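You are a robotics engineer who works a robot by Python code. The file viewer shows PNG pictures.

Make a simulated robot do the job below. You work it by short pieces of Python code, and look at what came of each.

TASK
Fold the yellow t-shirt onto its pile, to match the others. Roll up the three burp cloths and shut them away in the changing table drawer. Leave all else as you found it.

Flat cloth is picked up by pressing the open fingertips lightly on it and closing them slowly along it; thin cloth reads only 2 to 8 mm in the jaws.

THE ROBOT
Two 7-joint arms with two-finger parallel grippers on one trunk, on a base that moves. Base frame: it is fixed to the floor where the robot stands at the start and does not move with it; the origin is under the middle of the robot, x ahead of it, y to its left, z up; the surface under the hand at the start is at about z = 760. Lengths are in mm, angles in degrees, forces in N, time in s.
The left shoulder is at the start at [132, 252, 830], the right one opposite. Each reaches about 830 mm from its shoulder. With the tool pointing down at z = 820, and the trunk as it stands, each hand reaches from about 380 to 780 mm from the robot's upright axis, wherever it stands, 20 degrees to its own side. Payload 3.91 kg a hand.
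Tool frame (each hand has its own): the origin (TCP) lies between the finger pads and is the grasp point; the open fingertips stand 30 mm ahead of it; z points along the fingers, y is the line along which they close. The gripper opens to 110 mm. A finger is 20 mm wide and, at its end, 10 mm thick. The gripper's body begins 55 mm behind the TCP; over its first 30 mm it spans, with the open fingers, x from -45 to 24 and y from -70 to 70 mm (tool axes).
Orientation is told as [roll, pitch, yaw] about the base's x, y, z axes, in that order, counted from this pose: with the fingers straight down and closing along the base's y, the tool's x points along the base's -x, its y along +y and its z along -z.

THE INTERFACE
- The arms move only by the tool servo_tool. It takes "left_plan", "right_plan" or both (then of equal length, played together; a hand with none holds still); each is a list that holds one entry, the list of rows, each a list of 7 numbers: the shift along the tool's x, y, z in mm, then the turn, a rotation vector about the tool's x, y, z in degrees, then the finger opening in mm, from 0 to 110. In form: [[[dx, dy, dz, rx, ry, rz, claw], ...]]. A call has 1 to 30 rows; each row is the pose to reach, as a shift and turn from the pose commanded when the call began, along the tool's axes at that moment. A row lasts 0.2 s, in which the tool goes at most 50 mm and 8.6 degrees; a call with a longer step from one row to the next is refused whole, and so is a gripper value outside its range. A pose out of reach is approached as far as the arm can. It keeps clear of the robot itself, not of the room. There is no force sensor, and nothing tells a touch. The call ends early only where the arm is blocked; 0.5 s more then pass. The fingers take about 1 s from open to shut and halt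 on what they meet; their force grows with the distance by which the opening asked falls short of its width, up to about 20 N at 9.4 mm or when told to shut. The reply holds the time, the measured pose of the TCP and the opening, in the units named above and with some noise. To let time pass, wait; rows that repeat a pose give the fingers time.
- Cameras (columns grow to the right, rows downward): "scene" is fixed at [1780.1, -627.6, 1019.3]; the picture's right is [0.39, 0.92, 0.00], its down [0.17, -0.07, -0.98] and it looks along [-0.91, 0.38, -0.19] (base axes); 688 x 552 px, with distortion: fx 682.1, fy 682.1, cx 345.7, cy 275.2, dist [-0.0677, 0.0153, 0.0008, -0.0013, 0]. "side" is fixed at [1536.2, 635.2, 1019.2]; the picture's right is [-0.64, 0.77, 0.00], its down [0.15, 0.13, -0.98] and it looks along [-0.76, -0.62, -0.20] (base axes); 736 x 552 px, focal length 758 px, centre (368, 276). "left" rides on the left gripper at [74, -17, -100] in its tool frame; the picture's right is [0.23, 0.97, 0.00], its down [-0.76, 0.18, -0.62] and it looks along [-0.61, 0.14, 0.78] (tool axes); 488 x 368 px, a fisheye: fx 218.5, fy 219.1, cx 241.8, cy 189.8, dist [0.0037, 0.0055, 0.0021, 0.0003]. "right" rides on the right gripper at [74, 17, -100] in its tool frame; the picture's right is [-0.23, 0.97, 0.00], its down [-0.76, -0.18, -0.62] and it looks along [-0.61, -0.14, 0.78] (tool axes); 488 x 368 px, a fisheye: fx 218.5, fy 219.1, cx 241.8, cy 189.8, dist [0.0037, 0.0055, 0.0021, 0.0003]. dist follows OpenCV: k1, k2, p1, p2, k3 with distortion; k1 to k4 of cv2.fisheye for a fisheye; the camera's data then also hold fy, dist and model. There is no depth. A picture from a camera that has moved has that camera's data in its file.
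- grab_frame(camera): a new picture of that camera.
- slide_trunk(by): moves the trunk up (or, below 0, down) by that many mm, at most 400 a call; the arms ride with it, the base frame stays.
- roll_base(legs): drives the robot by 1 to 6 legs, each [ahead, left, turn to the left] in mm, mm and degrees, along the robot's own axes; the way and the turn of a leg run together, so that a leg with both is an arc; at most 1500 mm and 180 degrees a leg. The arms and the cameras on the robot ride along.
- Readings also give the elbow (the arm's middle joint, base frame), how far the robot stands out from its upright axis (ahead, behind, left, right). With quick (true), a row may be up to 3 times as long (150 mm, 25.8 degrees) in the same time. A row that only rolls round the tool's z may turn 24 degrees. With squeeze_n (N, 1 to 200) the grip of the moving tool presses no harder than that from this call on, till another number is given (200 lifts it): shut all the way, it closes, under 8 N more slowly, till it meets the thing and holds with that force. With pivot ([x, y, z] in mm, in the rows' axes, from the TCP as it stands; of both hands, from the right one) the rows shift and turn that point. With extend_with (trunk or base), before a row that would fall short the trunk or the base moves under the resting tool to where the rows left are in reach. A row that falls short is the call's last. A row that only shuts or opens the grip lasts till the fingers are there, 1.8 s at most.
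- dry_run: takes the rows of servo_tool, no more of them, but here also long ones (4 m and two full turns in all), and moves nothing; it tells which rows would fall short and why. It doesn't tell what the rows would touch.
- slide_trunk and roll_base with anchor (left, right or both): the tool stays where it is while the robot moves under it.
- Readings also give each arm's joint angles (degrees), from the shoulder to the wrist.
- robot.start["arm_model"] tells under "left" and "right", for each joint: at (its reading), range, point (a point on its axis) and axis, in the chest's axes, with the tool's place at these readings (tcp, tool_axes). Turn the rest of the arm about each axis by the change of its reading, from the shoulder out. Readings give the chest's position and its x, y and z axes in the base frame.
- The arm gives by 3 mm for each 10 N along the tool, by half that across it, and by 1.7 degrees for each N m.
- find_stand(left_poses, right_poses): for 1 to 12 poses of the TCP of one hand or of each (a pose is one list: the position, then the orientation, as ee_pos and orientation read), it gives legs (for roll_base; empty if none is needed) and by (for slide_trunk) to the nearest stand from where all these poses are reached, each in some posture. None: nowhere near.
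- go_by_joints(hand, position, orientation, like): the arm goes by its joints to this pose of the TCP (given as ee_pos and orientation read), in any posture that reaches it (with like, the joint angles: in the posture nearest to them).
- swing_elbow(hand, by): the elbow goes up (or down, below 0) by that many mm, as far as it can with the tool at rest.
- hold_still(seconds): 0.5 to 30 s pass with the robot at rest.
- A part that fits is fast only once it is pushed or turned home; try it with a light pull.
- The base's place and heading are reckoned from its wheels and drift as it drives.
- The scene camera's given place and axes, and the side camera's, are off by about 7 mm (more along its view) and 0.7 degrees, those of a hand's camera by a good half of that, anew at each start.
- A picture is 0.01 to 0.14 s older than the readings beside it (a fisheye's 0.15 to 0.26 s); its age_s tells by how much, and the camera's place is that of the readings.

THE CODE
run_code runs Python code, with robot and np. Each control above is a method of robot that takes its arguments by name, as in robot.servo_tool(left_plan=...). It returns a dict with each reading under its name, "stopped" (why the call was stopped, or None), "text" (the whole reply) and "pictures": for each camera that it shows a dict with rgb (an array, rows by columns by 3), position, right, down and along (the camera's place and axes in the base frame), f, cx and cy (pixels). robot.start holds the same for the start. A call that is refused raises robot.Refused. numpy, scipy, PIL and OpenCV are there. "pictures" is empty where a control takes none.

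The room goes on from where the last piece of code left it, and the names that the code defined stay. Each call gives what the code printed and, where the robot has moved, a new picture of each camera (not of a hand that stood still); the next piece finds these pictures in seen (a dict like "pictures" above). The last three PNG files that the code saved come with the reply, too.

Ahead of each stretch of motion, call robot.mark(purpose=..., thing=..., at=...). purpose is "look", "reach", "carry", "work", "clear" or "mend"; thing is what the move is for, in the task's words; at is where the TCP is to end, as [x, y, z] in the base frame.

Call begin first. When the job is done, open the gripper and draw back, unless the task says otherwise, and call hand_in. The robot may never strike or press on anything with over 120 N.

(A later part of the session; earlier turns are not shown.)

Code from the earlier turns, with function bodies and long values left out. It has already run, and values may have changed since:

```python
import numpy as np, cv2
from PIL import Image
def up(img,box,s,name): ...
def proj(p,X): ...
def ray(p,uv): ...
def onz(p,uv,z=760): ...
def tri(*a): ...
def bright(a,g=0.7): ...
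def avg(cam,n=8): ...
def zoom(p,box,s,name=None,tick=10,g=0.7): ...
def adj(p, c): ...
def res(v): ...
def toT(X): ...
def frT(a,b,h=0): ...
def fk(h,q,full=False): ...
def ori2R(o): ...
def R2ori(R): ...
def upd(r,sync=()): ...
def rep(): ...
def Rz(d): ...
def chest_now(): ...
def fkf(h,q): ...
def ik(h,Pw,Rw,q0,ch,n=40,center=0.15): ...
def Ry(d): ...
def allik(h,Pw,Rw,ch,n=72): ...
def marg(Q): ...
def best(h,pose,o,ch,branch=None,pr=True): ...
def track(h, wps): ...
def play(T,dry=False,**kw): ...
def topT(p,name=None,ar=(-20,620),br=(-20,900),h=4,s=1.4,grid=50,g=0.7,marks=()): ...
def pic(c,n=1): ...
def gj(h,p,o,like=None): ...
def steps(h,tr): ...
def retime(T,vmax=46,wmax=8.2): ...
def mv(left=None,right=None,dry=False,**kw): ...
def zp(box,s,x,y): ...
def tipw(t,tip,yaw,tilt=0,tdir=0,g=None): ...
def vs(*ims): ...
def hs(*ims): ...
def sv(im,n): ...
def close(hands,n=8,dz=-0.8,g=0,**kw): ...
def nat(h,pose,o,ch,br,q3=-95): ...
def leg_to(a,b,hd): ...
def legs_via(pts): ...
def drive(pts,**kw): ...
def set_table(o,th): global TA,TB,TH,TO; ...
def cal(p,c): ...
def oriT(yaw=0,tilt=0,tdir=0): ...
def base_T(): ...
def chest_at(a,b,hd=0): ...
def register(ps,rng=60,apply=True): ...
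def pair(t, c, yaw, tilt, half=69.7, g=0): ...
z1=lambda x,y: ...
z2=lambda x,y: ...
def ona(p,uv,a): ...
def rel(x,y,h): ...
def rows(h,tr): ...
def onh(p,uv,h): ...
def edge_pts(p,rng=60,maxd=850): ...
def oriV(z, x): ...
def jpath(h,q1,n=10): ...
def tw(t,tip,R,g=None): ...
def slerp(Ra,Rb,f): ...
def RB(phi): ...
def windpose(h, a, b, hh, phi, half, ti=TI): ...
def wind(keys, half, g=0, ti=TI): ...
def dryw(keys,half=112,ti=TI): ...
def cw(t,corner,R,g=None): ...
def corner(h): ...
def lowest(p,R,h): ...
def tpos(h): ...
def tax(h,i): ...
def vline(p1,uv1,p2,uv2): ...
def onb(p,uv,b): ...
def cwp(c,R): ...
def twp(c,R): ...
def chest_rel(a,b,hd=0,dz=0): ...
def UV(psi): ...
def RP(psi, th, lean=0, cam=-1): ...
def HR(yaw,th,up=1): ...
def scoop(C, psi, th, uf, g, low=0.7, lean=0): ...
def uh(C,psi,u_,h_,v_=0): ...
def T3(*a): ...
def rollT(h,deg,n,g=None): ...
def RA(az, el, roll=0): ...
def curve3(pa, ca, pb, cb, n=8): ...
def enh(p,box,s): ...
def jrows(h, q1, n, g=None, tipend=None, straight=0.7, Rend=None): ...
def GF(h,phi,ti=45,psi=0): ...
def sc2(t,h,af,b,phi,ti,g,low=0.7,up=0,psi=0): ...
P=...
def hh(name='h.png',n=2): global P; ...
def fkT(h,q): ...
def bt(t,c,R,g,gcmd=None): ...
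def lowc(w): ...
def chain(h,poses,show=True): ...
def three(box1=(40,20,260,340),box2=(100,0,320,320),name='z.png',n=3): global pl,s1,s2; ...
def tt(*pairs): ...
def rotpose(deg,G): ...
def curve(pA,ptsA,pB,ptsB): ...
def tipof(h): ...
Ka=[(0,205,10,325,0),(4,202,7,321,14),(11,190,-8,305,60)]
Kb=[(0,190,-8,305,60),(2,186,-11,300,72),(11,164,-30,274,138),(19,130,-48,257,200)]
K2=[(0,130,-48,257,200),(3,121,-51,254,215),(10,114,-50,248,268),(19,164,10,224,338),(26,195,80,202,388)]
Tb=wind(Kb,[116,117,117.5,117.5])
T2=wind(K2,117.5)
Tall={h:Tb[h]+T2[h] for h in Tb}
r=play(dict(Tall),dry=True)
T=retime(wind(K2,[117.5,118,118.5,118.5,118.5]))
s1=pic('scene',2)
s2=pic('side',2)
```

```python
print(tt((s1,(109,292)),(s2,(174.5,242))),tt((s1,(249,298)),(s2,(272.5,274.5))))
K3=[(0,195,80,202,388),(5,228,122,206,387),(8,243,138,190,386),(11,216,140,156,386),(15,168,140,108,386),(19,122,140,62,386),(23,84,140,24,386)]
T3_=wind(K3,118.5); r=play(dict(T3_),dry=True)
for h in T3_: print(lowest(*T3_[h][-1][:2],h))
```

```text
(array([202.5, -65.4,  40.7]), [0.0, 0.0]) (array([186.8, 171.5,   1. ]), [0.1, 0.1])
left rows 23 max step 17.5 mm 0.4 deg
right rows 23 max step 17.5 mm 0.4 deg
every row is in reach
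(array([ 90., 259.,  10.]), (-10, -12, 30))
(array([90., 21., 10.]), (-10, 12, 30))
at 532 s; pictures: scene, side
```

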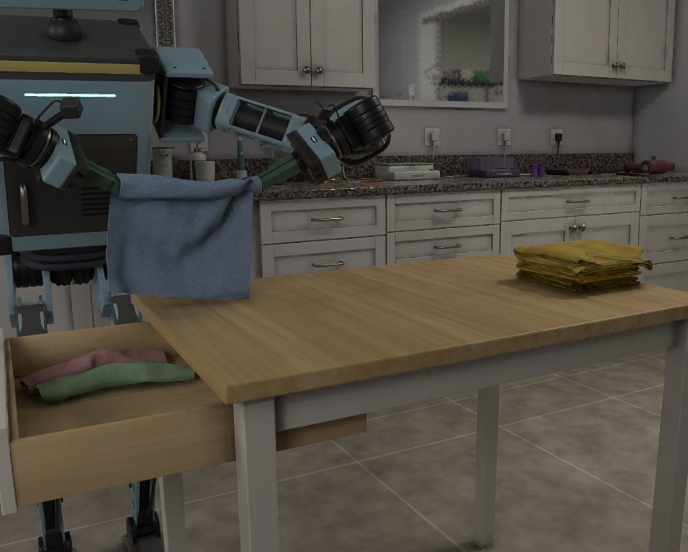

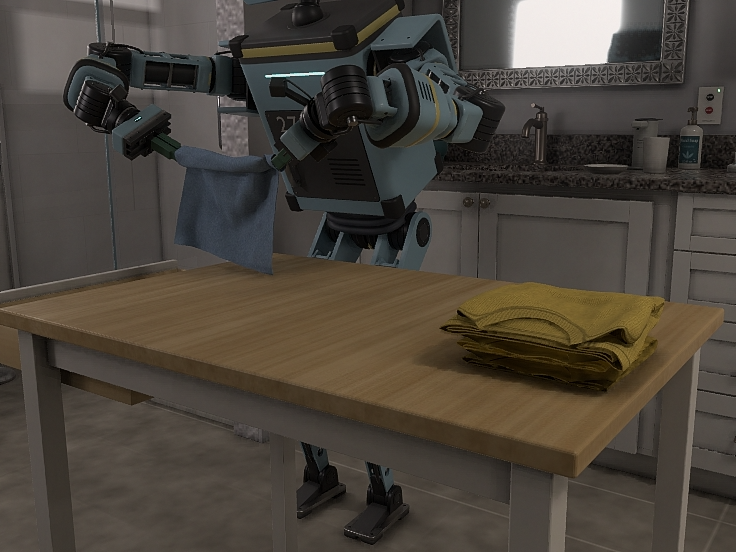

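```python
for bc in(156,148,140):
    K3=[(0,195,80,202,388),(5,228,bc-28,218,387),(9,250,bc-3,200,386),(12,224,bc,160,386),(16,174,bc,110,386),(20,126,bc,63,386),(24,84,bc,23,386)]
    T3_=wind(K3,118.5); r=play(dict(T3_),dry=True)
    if 'every' in r['text']: break
if 'every' in r['text']:
    print(bc); robot.mark(purpose='work',thing='blue burp cloth',at=T3_['left'][-1][0].tolist())
    play(retime(T3_)); rep()
    s1=pic('scene',2); s2=pic('side',2); hh()
    Image.fromarray(np.hstack([zoom(s1,(120,230,310,340),5),zoom(s2,(180,210,370,320),5)])).save('z.png')
    Image.fromarray(np.hstack([topT(P[c],ar=(20,340),br=(-40,340),s=2.4,h=2) for c in('left','right')])).save('t.png')
```

```text
left rows 24 max step 18.4 mm 0.3 deg
right rows 24 max step 18.4 mm 0.3 deg
every row is in reach
156
left T [ 89.9 294.7  36.8] cmd [ 90.3 294.6  35.9] ori [42.6, 49.5, 126.3] open 2.0 q [58, 63, -50, 77, 131, -86, 100] elb [-153.  472.  238.]
right T [87.6 17.8 35.4] cmd [90.3 17.4 35.9] ori [-42.4, 49.8, -123.9] open 2.1 q [89, 22, -97, 90, 126, -32, 135] elb [  20. -409.  226.]
t 537.2 stopped None base [159.1, -659.4, 1.0] chest [204.9, -657.6, 1146.0] trunk [-401.0, 114.0] out [512.0, 291.0, 614.0, 416.0]
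at 537 s; pictures: scene, right, left, side, h.png, z.png, t.png
```

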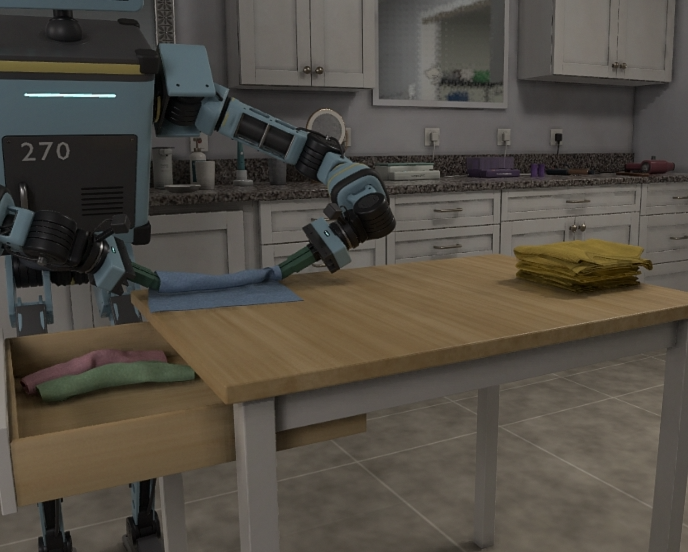

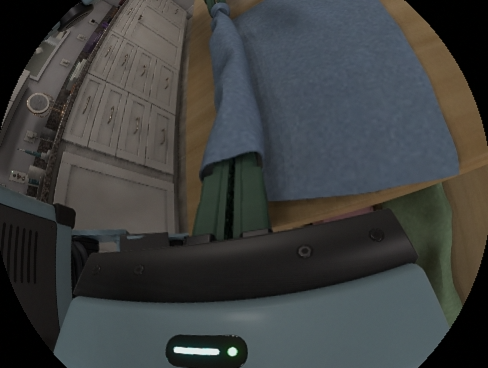

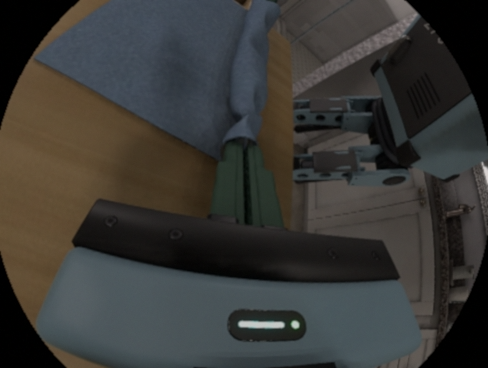

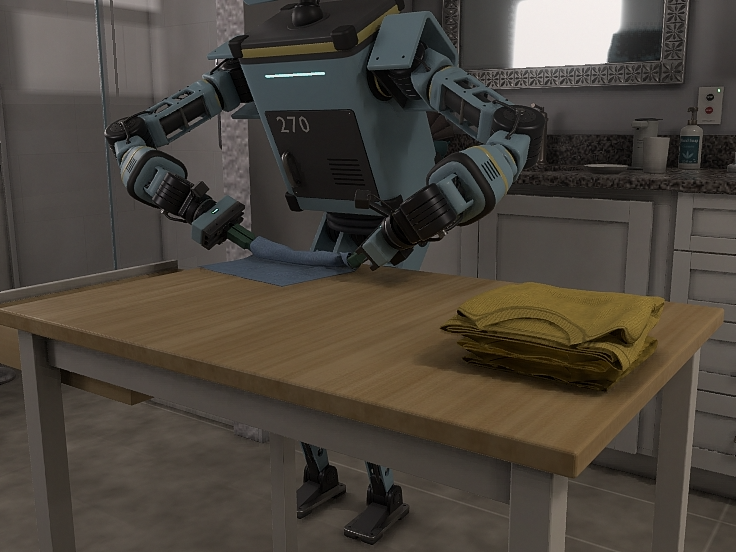

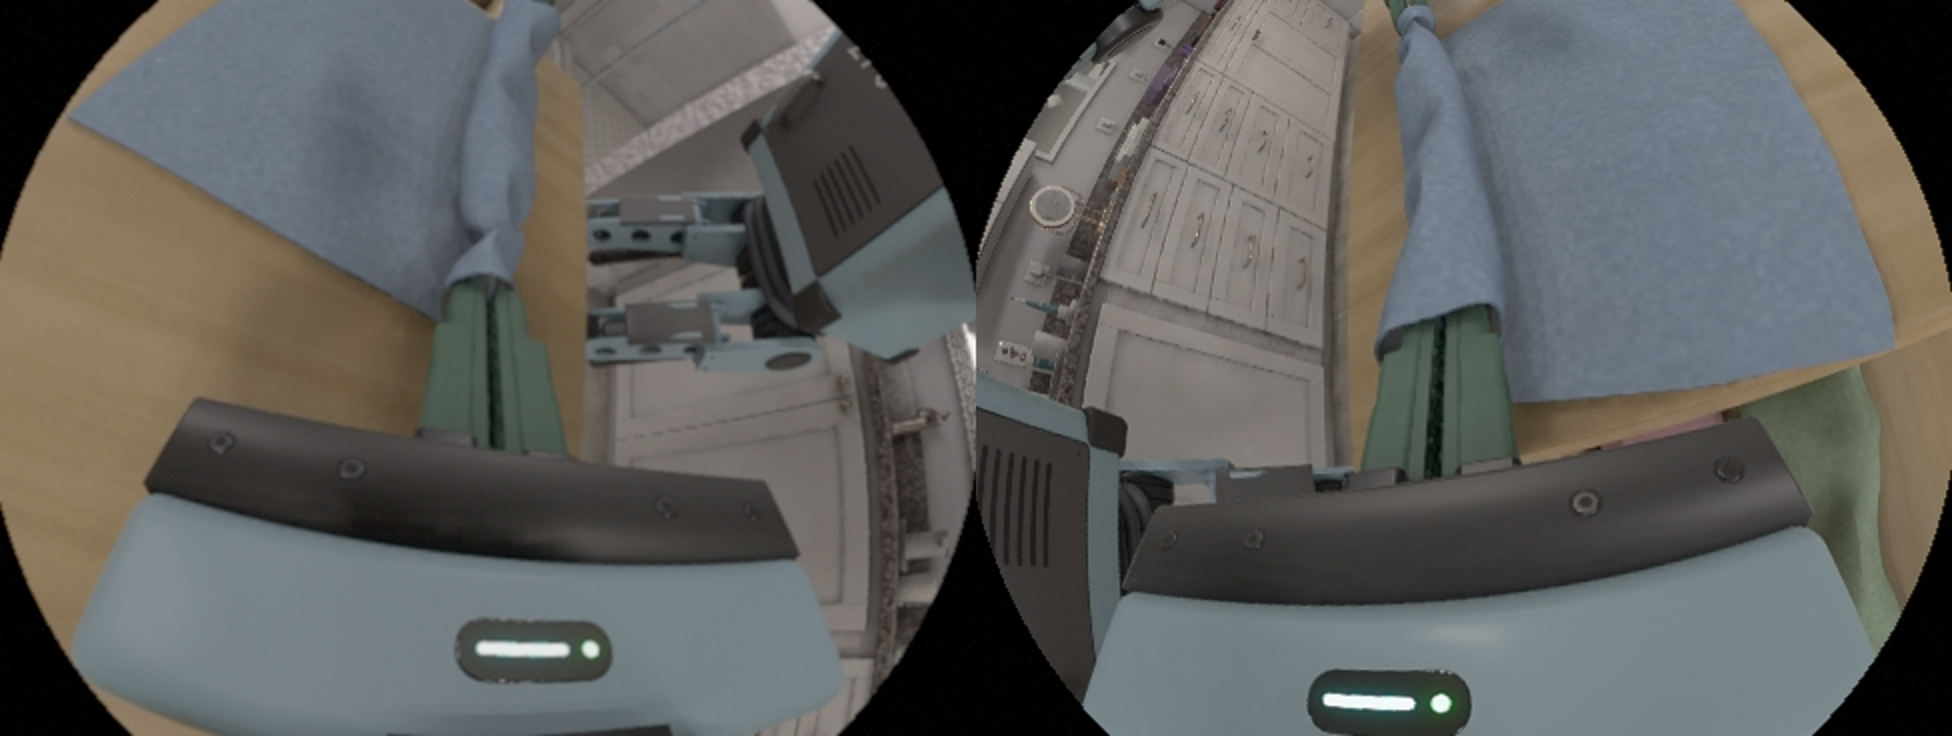

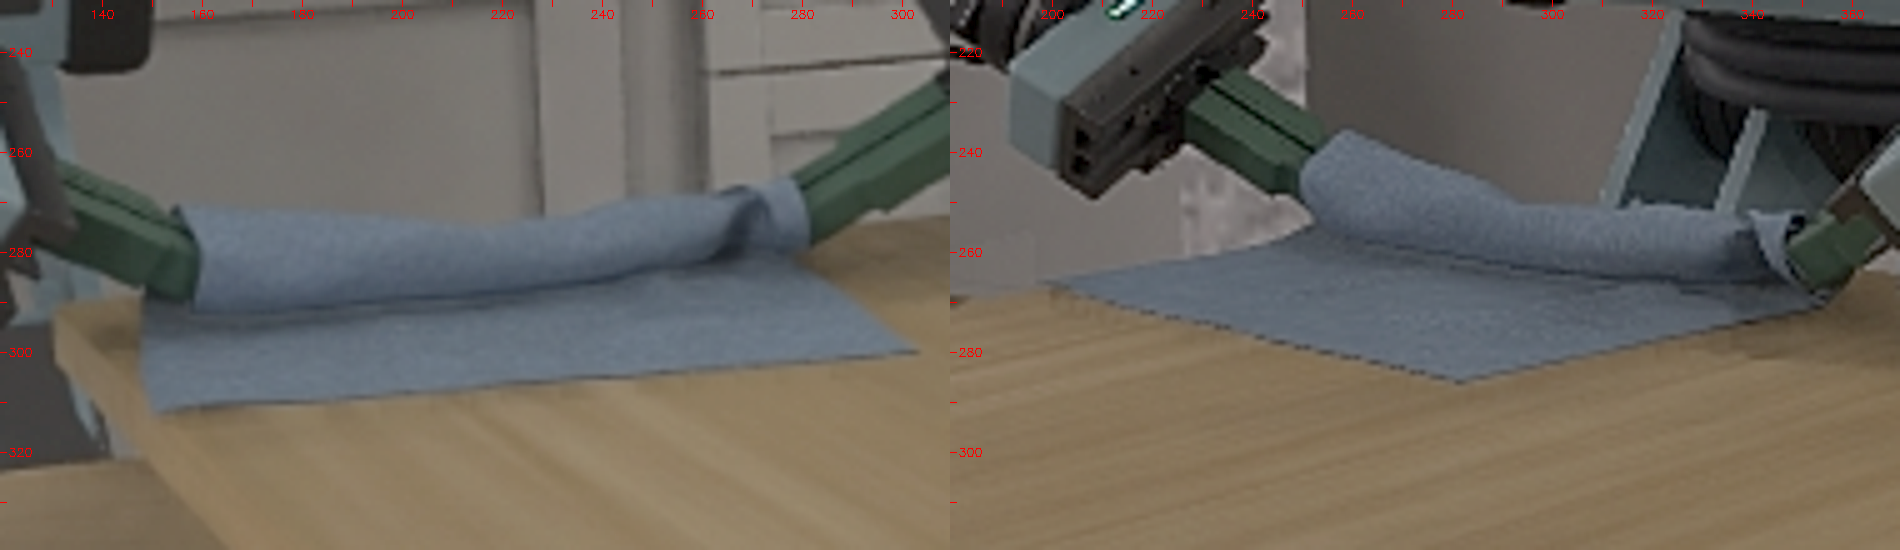

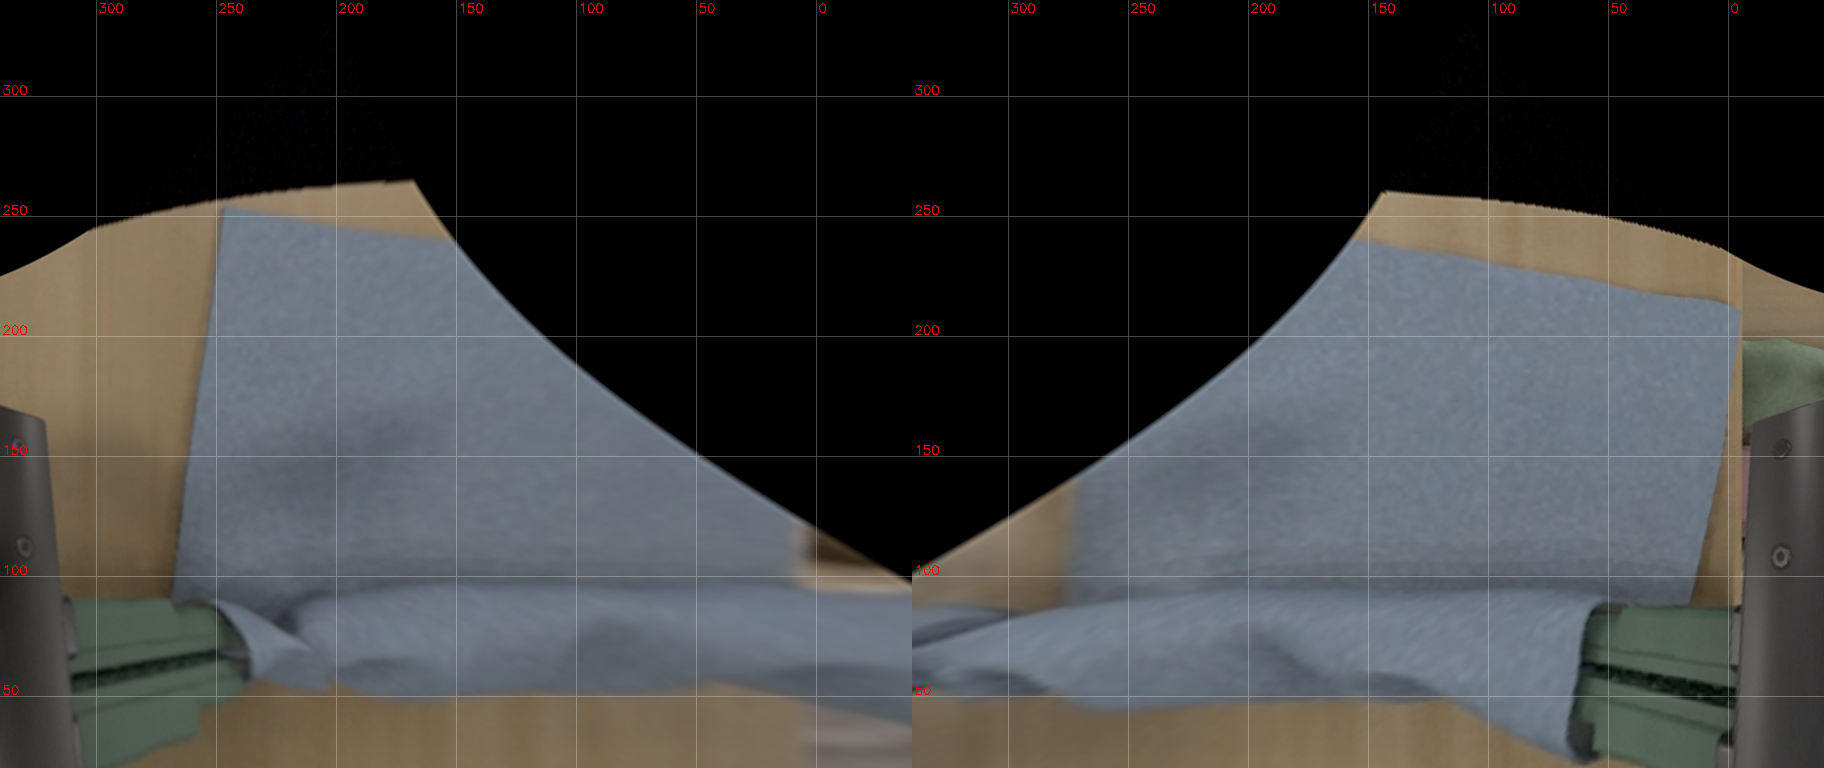

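```python
ps=-7; u_,v_=UV(ps); cR=np.array([80,37.5,12.]); cL=cR+v_*236
WL=[cw(5,tuple(cL+[0,0,0.5]),GF('left',27,58,ps),0)]; WR=[cw(5,tuple(cR),GF('right',27,58,ps),0)]
WL2=[cw(1,tuple(cL),GF('left',27,58,ps),7),cw(3,tuple(cL+v_*6),GF('left',27,57,ps),7),cw(7,tuple(cL+v_*32+[0,0,3]),GF('left',24,52,ps),8),cw(10,tuple(cL+v_*34+[-4,0,36]),GF('left',12,44,ps),18),cw(14,tuple(cL+v_*(-8)+[-14,0,56]),GF('left',-6,36,ps),34)]
WR2=[cw(1,tuple(cR),GF('right',27,58,ps),7),cw(3,tuple(cR-v_*6),GF('right',27,57,ps),7),cw(7,tuple(cR-v_*36+[0,0,3]),GF('right',24,54,ps),8),cw(10,tuple(cR-v_*38+[-2,0,38]),GF('right',12,53,ps),18),cw(14,tuple(cR+v_*6+[-8,0,58]),GF('right',-6,53,ps),34)]
r=mv(left=WL+[(w[0]+5,)+w[1:] for w in WL2],right=WR+[(w[0]+5,)+w[1:] for w in WR2],dry=True)
if 'every' in r['text']:
    robot.mark(purpose='work',thing='blue burp cloth',at=frT(*WL[-1][1]).tolist())
    mv(left=WL,right=WR); rep()
    s1=pic('scene',2); s2=pic('side',2); hh()
    Image.fromarray(np.hstack([zoom(s1,(120,230,310,340),5),zoom(s2,(180,210,370,320),5)])).save('z.png')
```

```text
left rows 19 max step 17.5 mm 5.7 deg
right rows 19 max step 16.0 mm 5.2 deg
every row is in reach
left T [121.6 290.6  36. ] cmd [122.2 290.4  34.2] ori [44.0, 48.9, 120.3] open 2.0 q [67, 54, -52, 65, 125, -97, 98] elb [-106.  441.  222.]
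right T [88.1 17.3 35. ] cmd [88.5 16.2 33.7] ori [-43.3, 49.4, -131.4] open 2.1 q [91, 24, -101, 94, 122, -22, 143] elb [  23. -422.  233.]
t 538.8 stopped None base [159.1, -659.4, 1.0] chest [204.8, -657.5, 1146.0] trunk [-401.0, 114.0] out [563.0, 291.0, 595.0, 427.0]
at 540 s; pictures: scene, right, left, side, h.png, z.png
```

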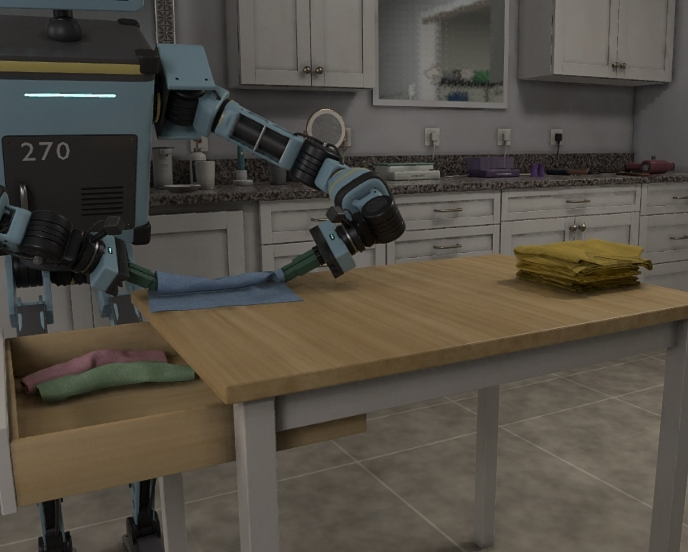

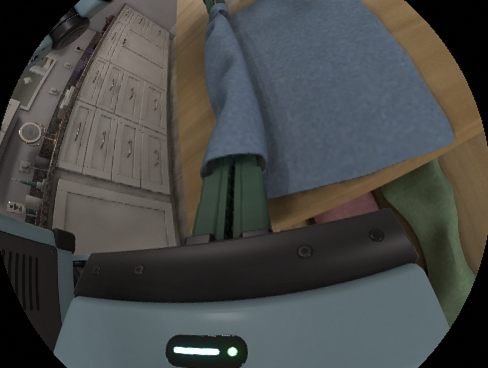

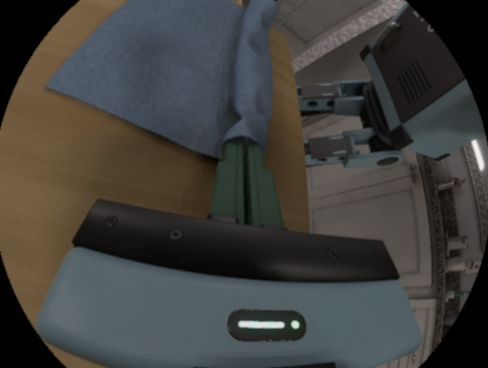

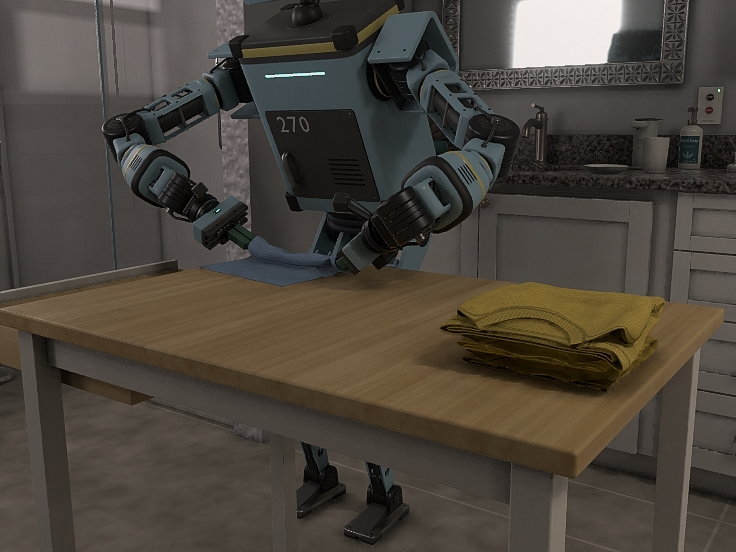

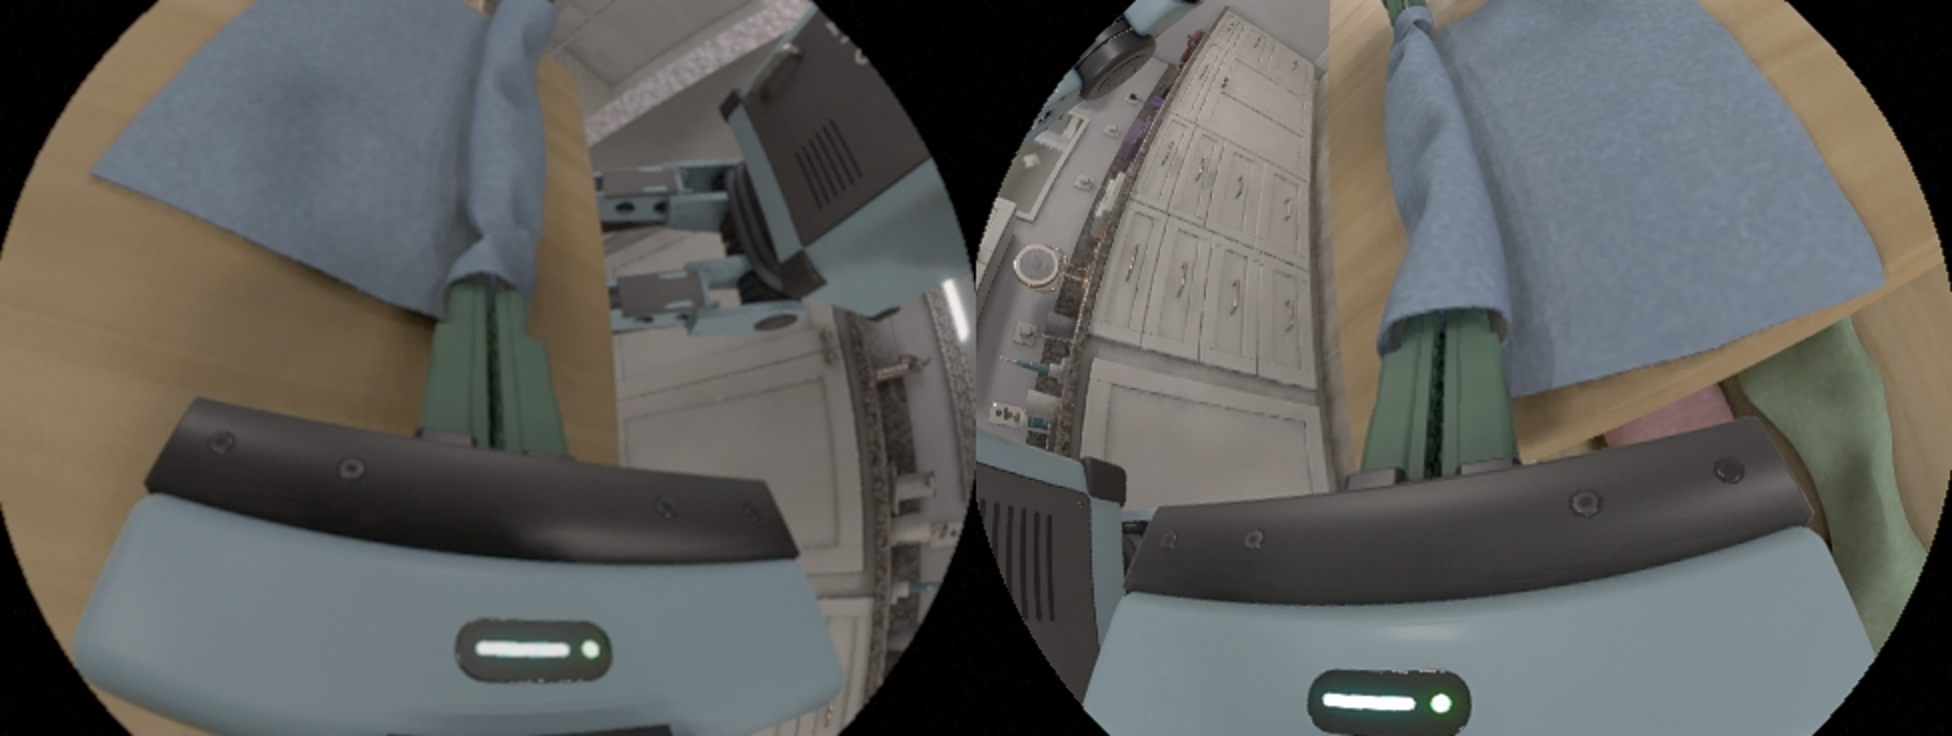

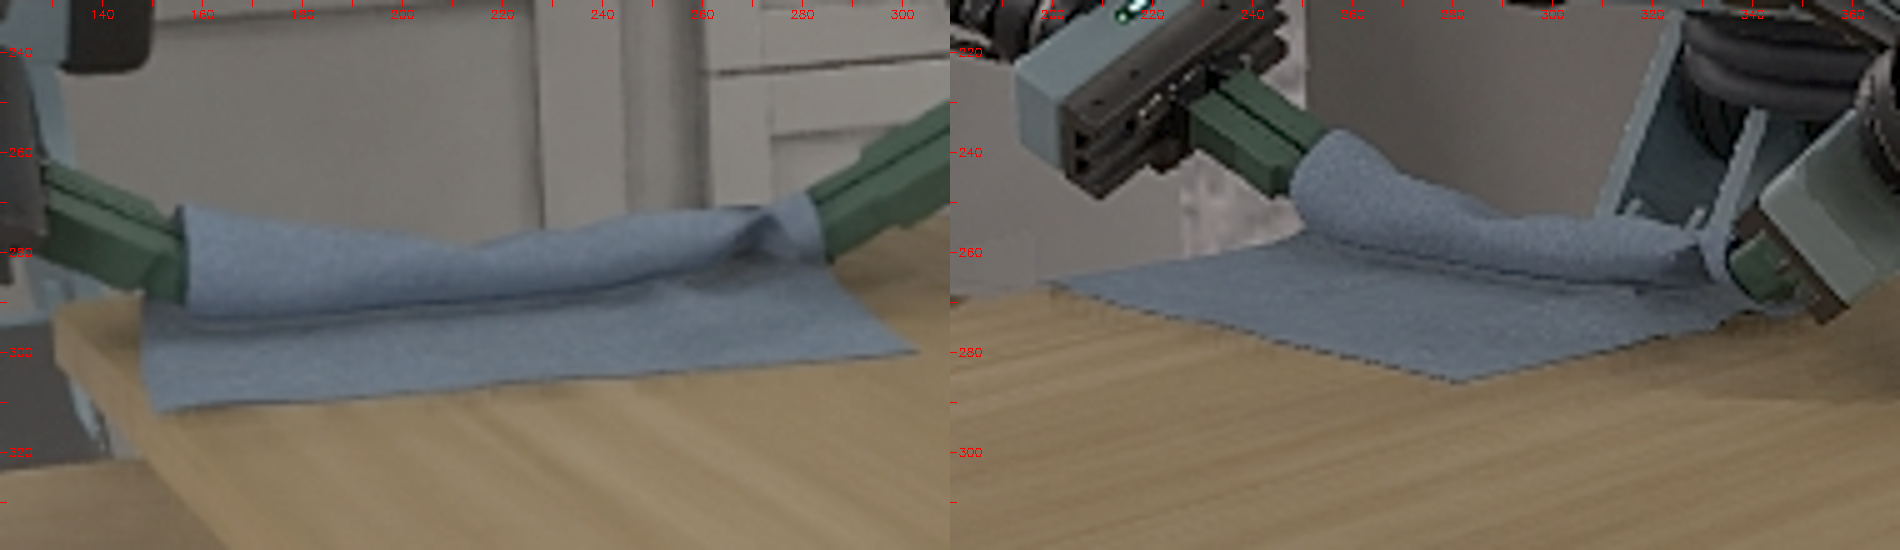

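```python
WR2=[cw(1,tuple(cR+[0,0,-1]),GF('right',27,58,ps),7),cw(3,tuple(cR-v_*6+[0,0,-1]),GF('right',27,57,ps),7),cw(7,tuple(cR-v_*34+[0,0,2]),GF('right',25,55,ps),7),cw(11,tuple(cR-v_*40+[0,0,12]),GF('right',20,54,ps),10)]
WL2=[cw(4,tuple(cL),GF('left',27,58,ps),0),cw(5,tuple(cL+[0,0,-1]),GF('left',27,58,ps),6),cw(7,tuple(cL+v_*6+[0,0,-1]),GF('left',27,56,ps),6),cw(11,tuple(cL+v_*28+[0,0,1]),GF('left',24,50,ps),7)]
robot.mark(purpose='clear',thing='blue burp cloth',at=frT(*WL2[-1][1]).tolist())
mv(left=WL2,right=WR2); rep()
s1=pic('scene',2); s2=pic('side',2); hh()
Image.fromarray(np.hstack([zoom(s1,(120,230,310,340),5),zoom(s2,(180,210,370,320),5)])).save('z.png')
```

```text
left T [124.9 316.1  37.5] cmd [125.1 314.6  37.6] ori [34.5, 44.3, 109.8] open 5.8 q [69, 56, -54, 66, 119, -98, 96] elb [-105.  447.  239.]
right T [ 80.5 -20.4  46.7] cmd [ 81.6 -21.5  48.2] ori [-31.4, 49.3, -121.0] open 8.6 q [100, 28, -110, 103, 116, -17, 149] elb [  29. -449.  282.]
t 542.5 stopped None base [159.2, -659.4, 1.0] chest [205.8, -657.8, 1147.7] trunk [-401.0, 114.0] out [566.0, 291.0, 605.0, 455.0]
at 542 s; pictures: scene, right, left, side, h.png, z.png
```

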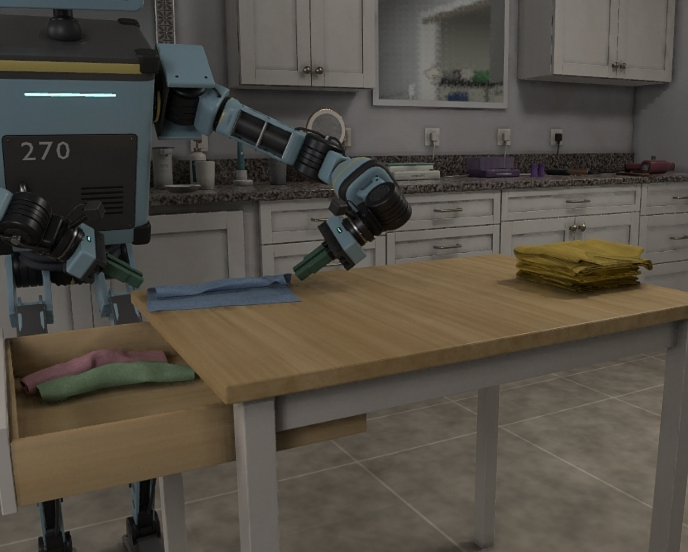

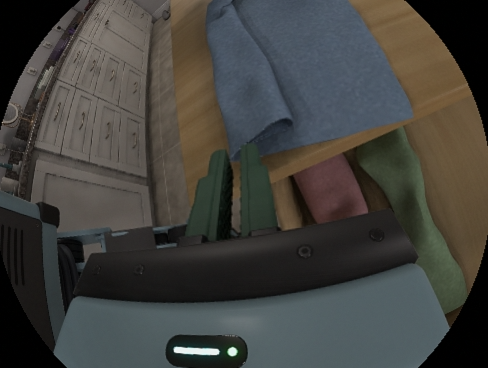

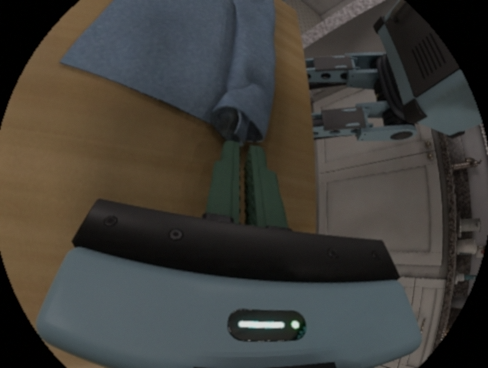

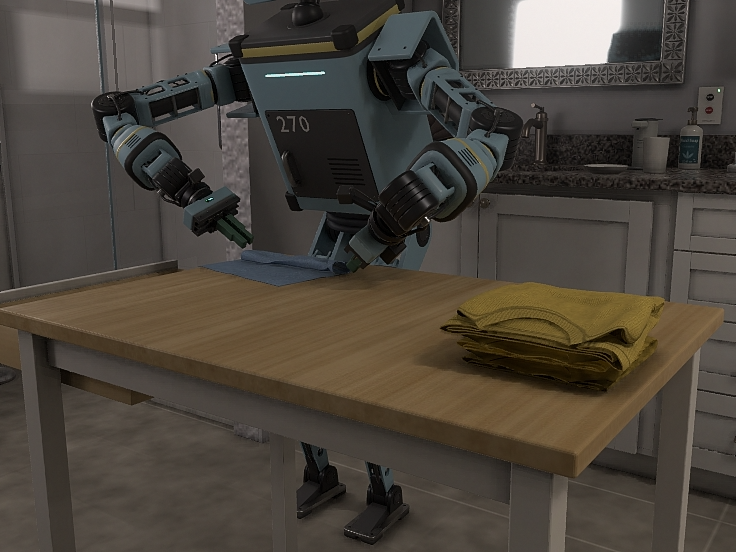

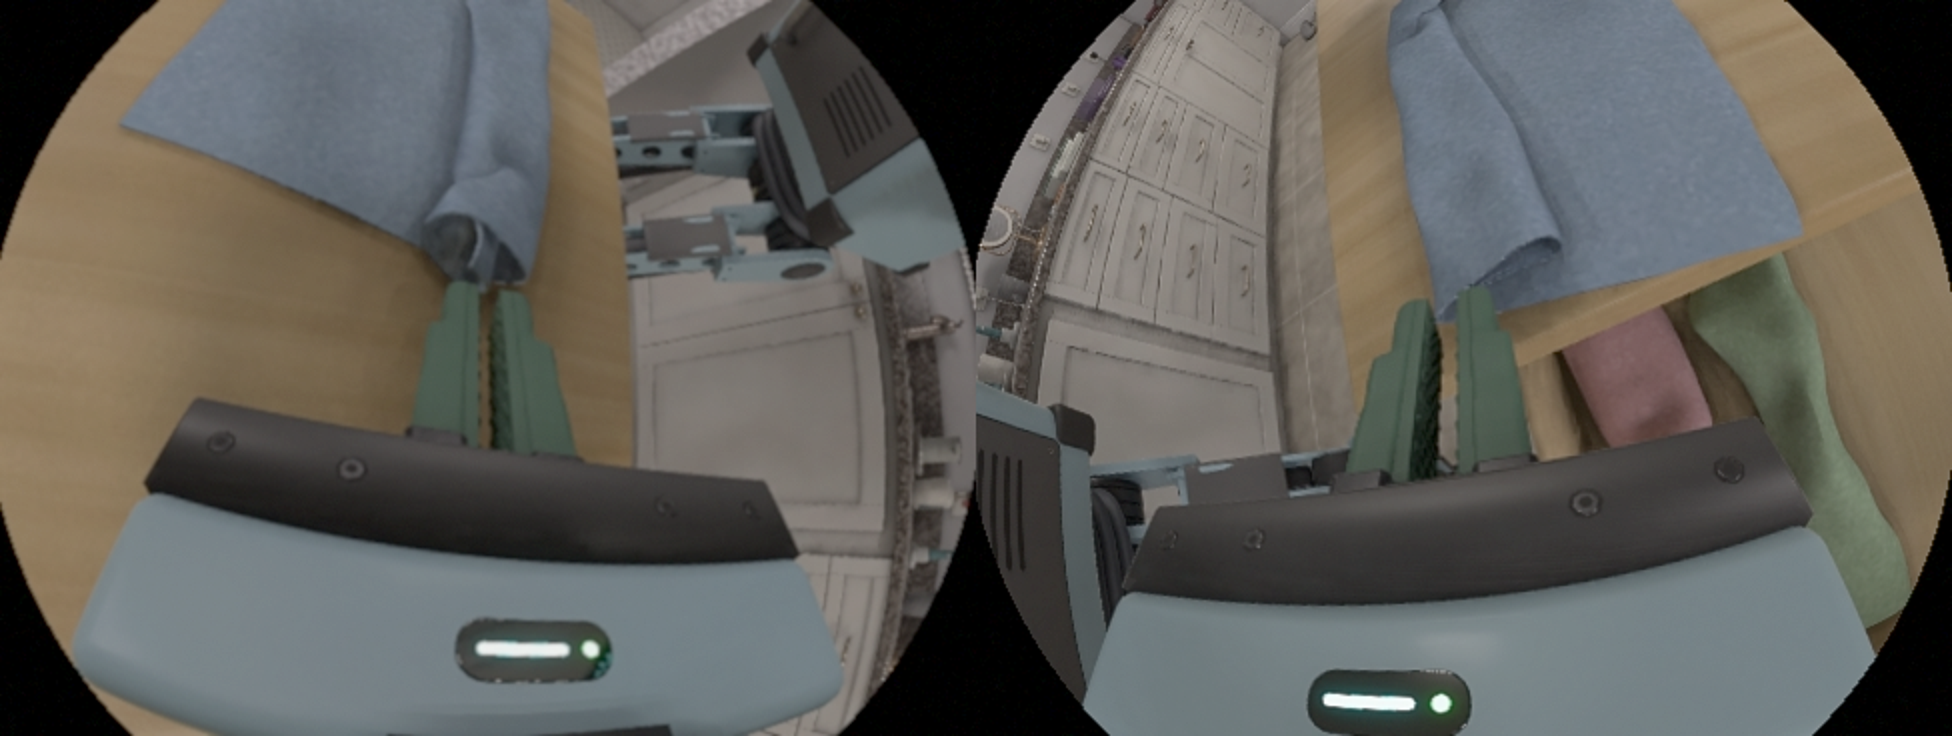

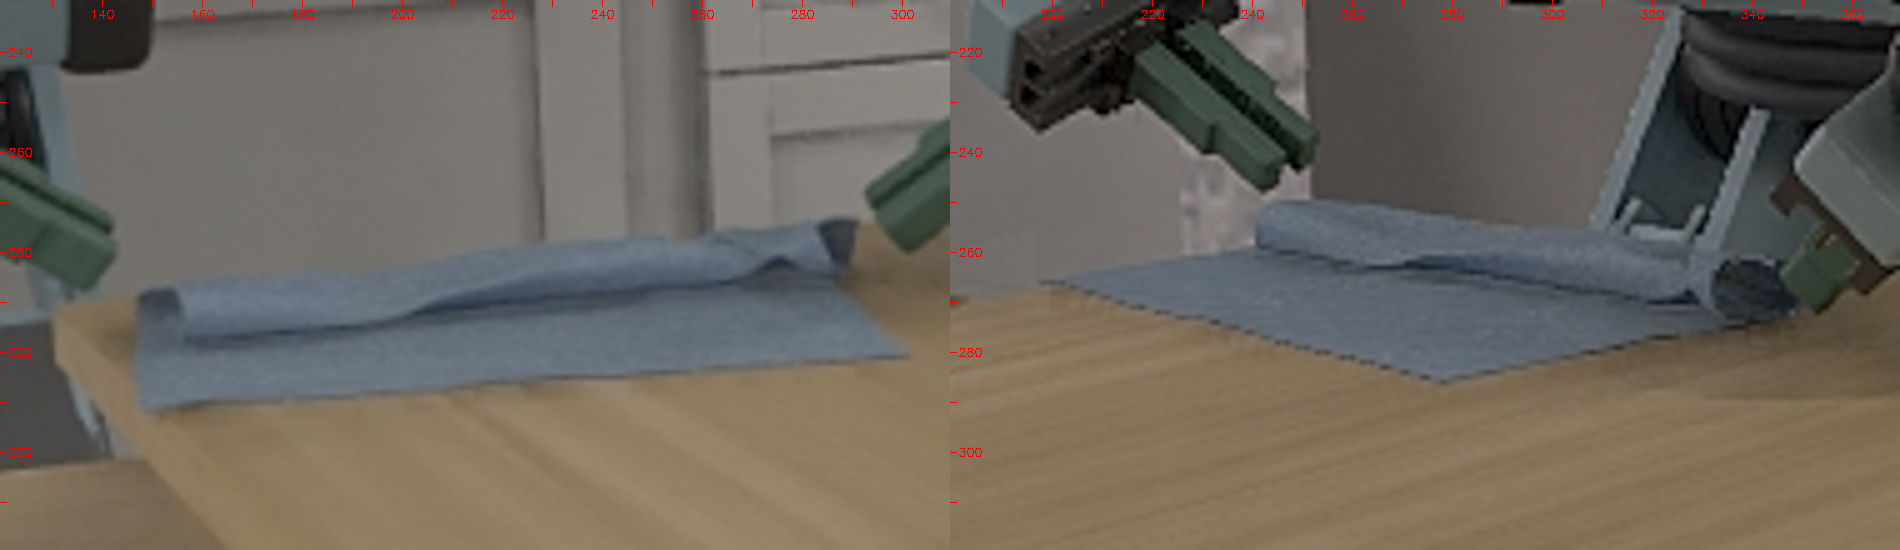

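```python
WL=[cw(4,(104,292,44),GF('left',12,43,-6),18),cw(9,(76,228,44),GF('left',-10,33,-5),34)]
WR=[cw(4,(70,14,48),GF('right',8,53,-6),20),cw(9,(58,70,44),GF('right',-10,53,-4),34)]
r=mv(left=WL,right=WR,dry=True)
if 'every' in r['text']:
    robot.mark(purpose='reach',thing='blue burp cloth',at=frT(*WL[-1][1]).tolist())
    mv(left=WL,right=WR); rep(); hh(n=3)
    Image.fromarray(np.hstack([topT(P[c],ar=(0,290),br=(-40,340),s=2.4,h=7,grid=25) for c in('left','right')])).save('t.png')
```

```text
left rows 9 max step 20.8 mm 5.6 deg
right rows 9 max step 15.3 mm 4.2 deg
every row is in reach
left T [ 71.6 236.7  74.1] cmd [ 71.4 236.4  74.1] ori [-11.9, 32.4, 79.7] open 33.7 q [57, 78, -51, 119, 98, -54, 110] elb [-196.  510.  306.]
right T [51.3 54.2 69.4] cmd [52.2 52.4 69.6] ori [16.8, 51.7, -79.4] open 34.0 q [134, -9, -146, 112, 147, 33, 133] elb [  60. -250.  447.]
t 544.7 stopped None base [159.2, -659.5, 1.0] chest [206.3, -658.3, 1145.0] trunk [-401.0, 114.0] out [451.0, 291.0, 645.0, 315.0]
at 545 s; pictures: scene, right, left, side, h.png, t.png
```

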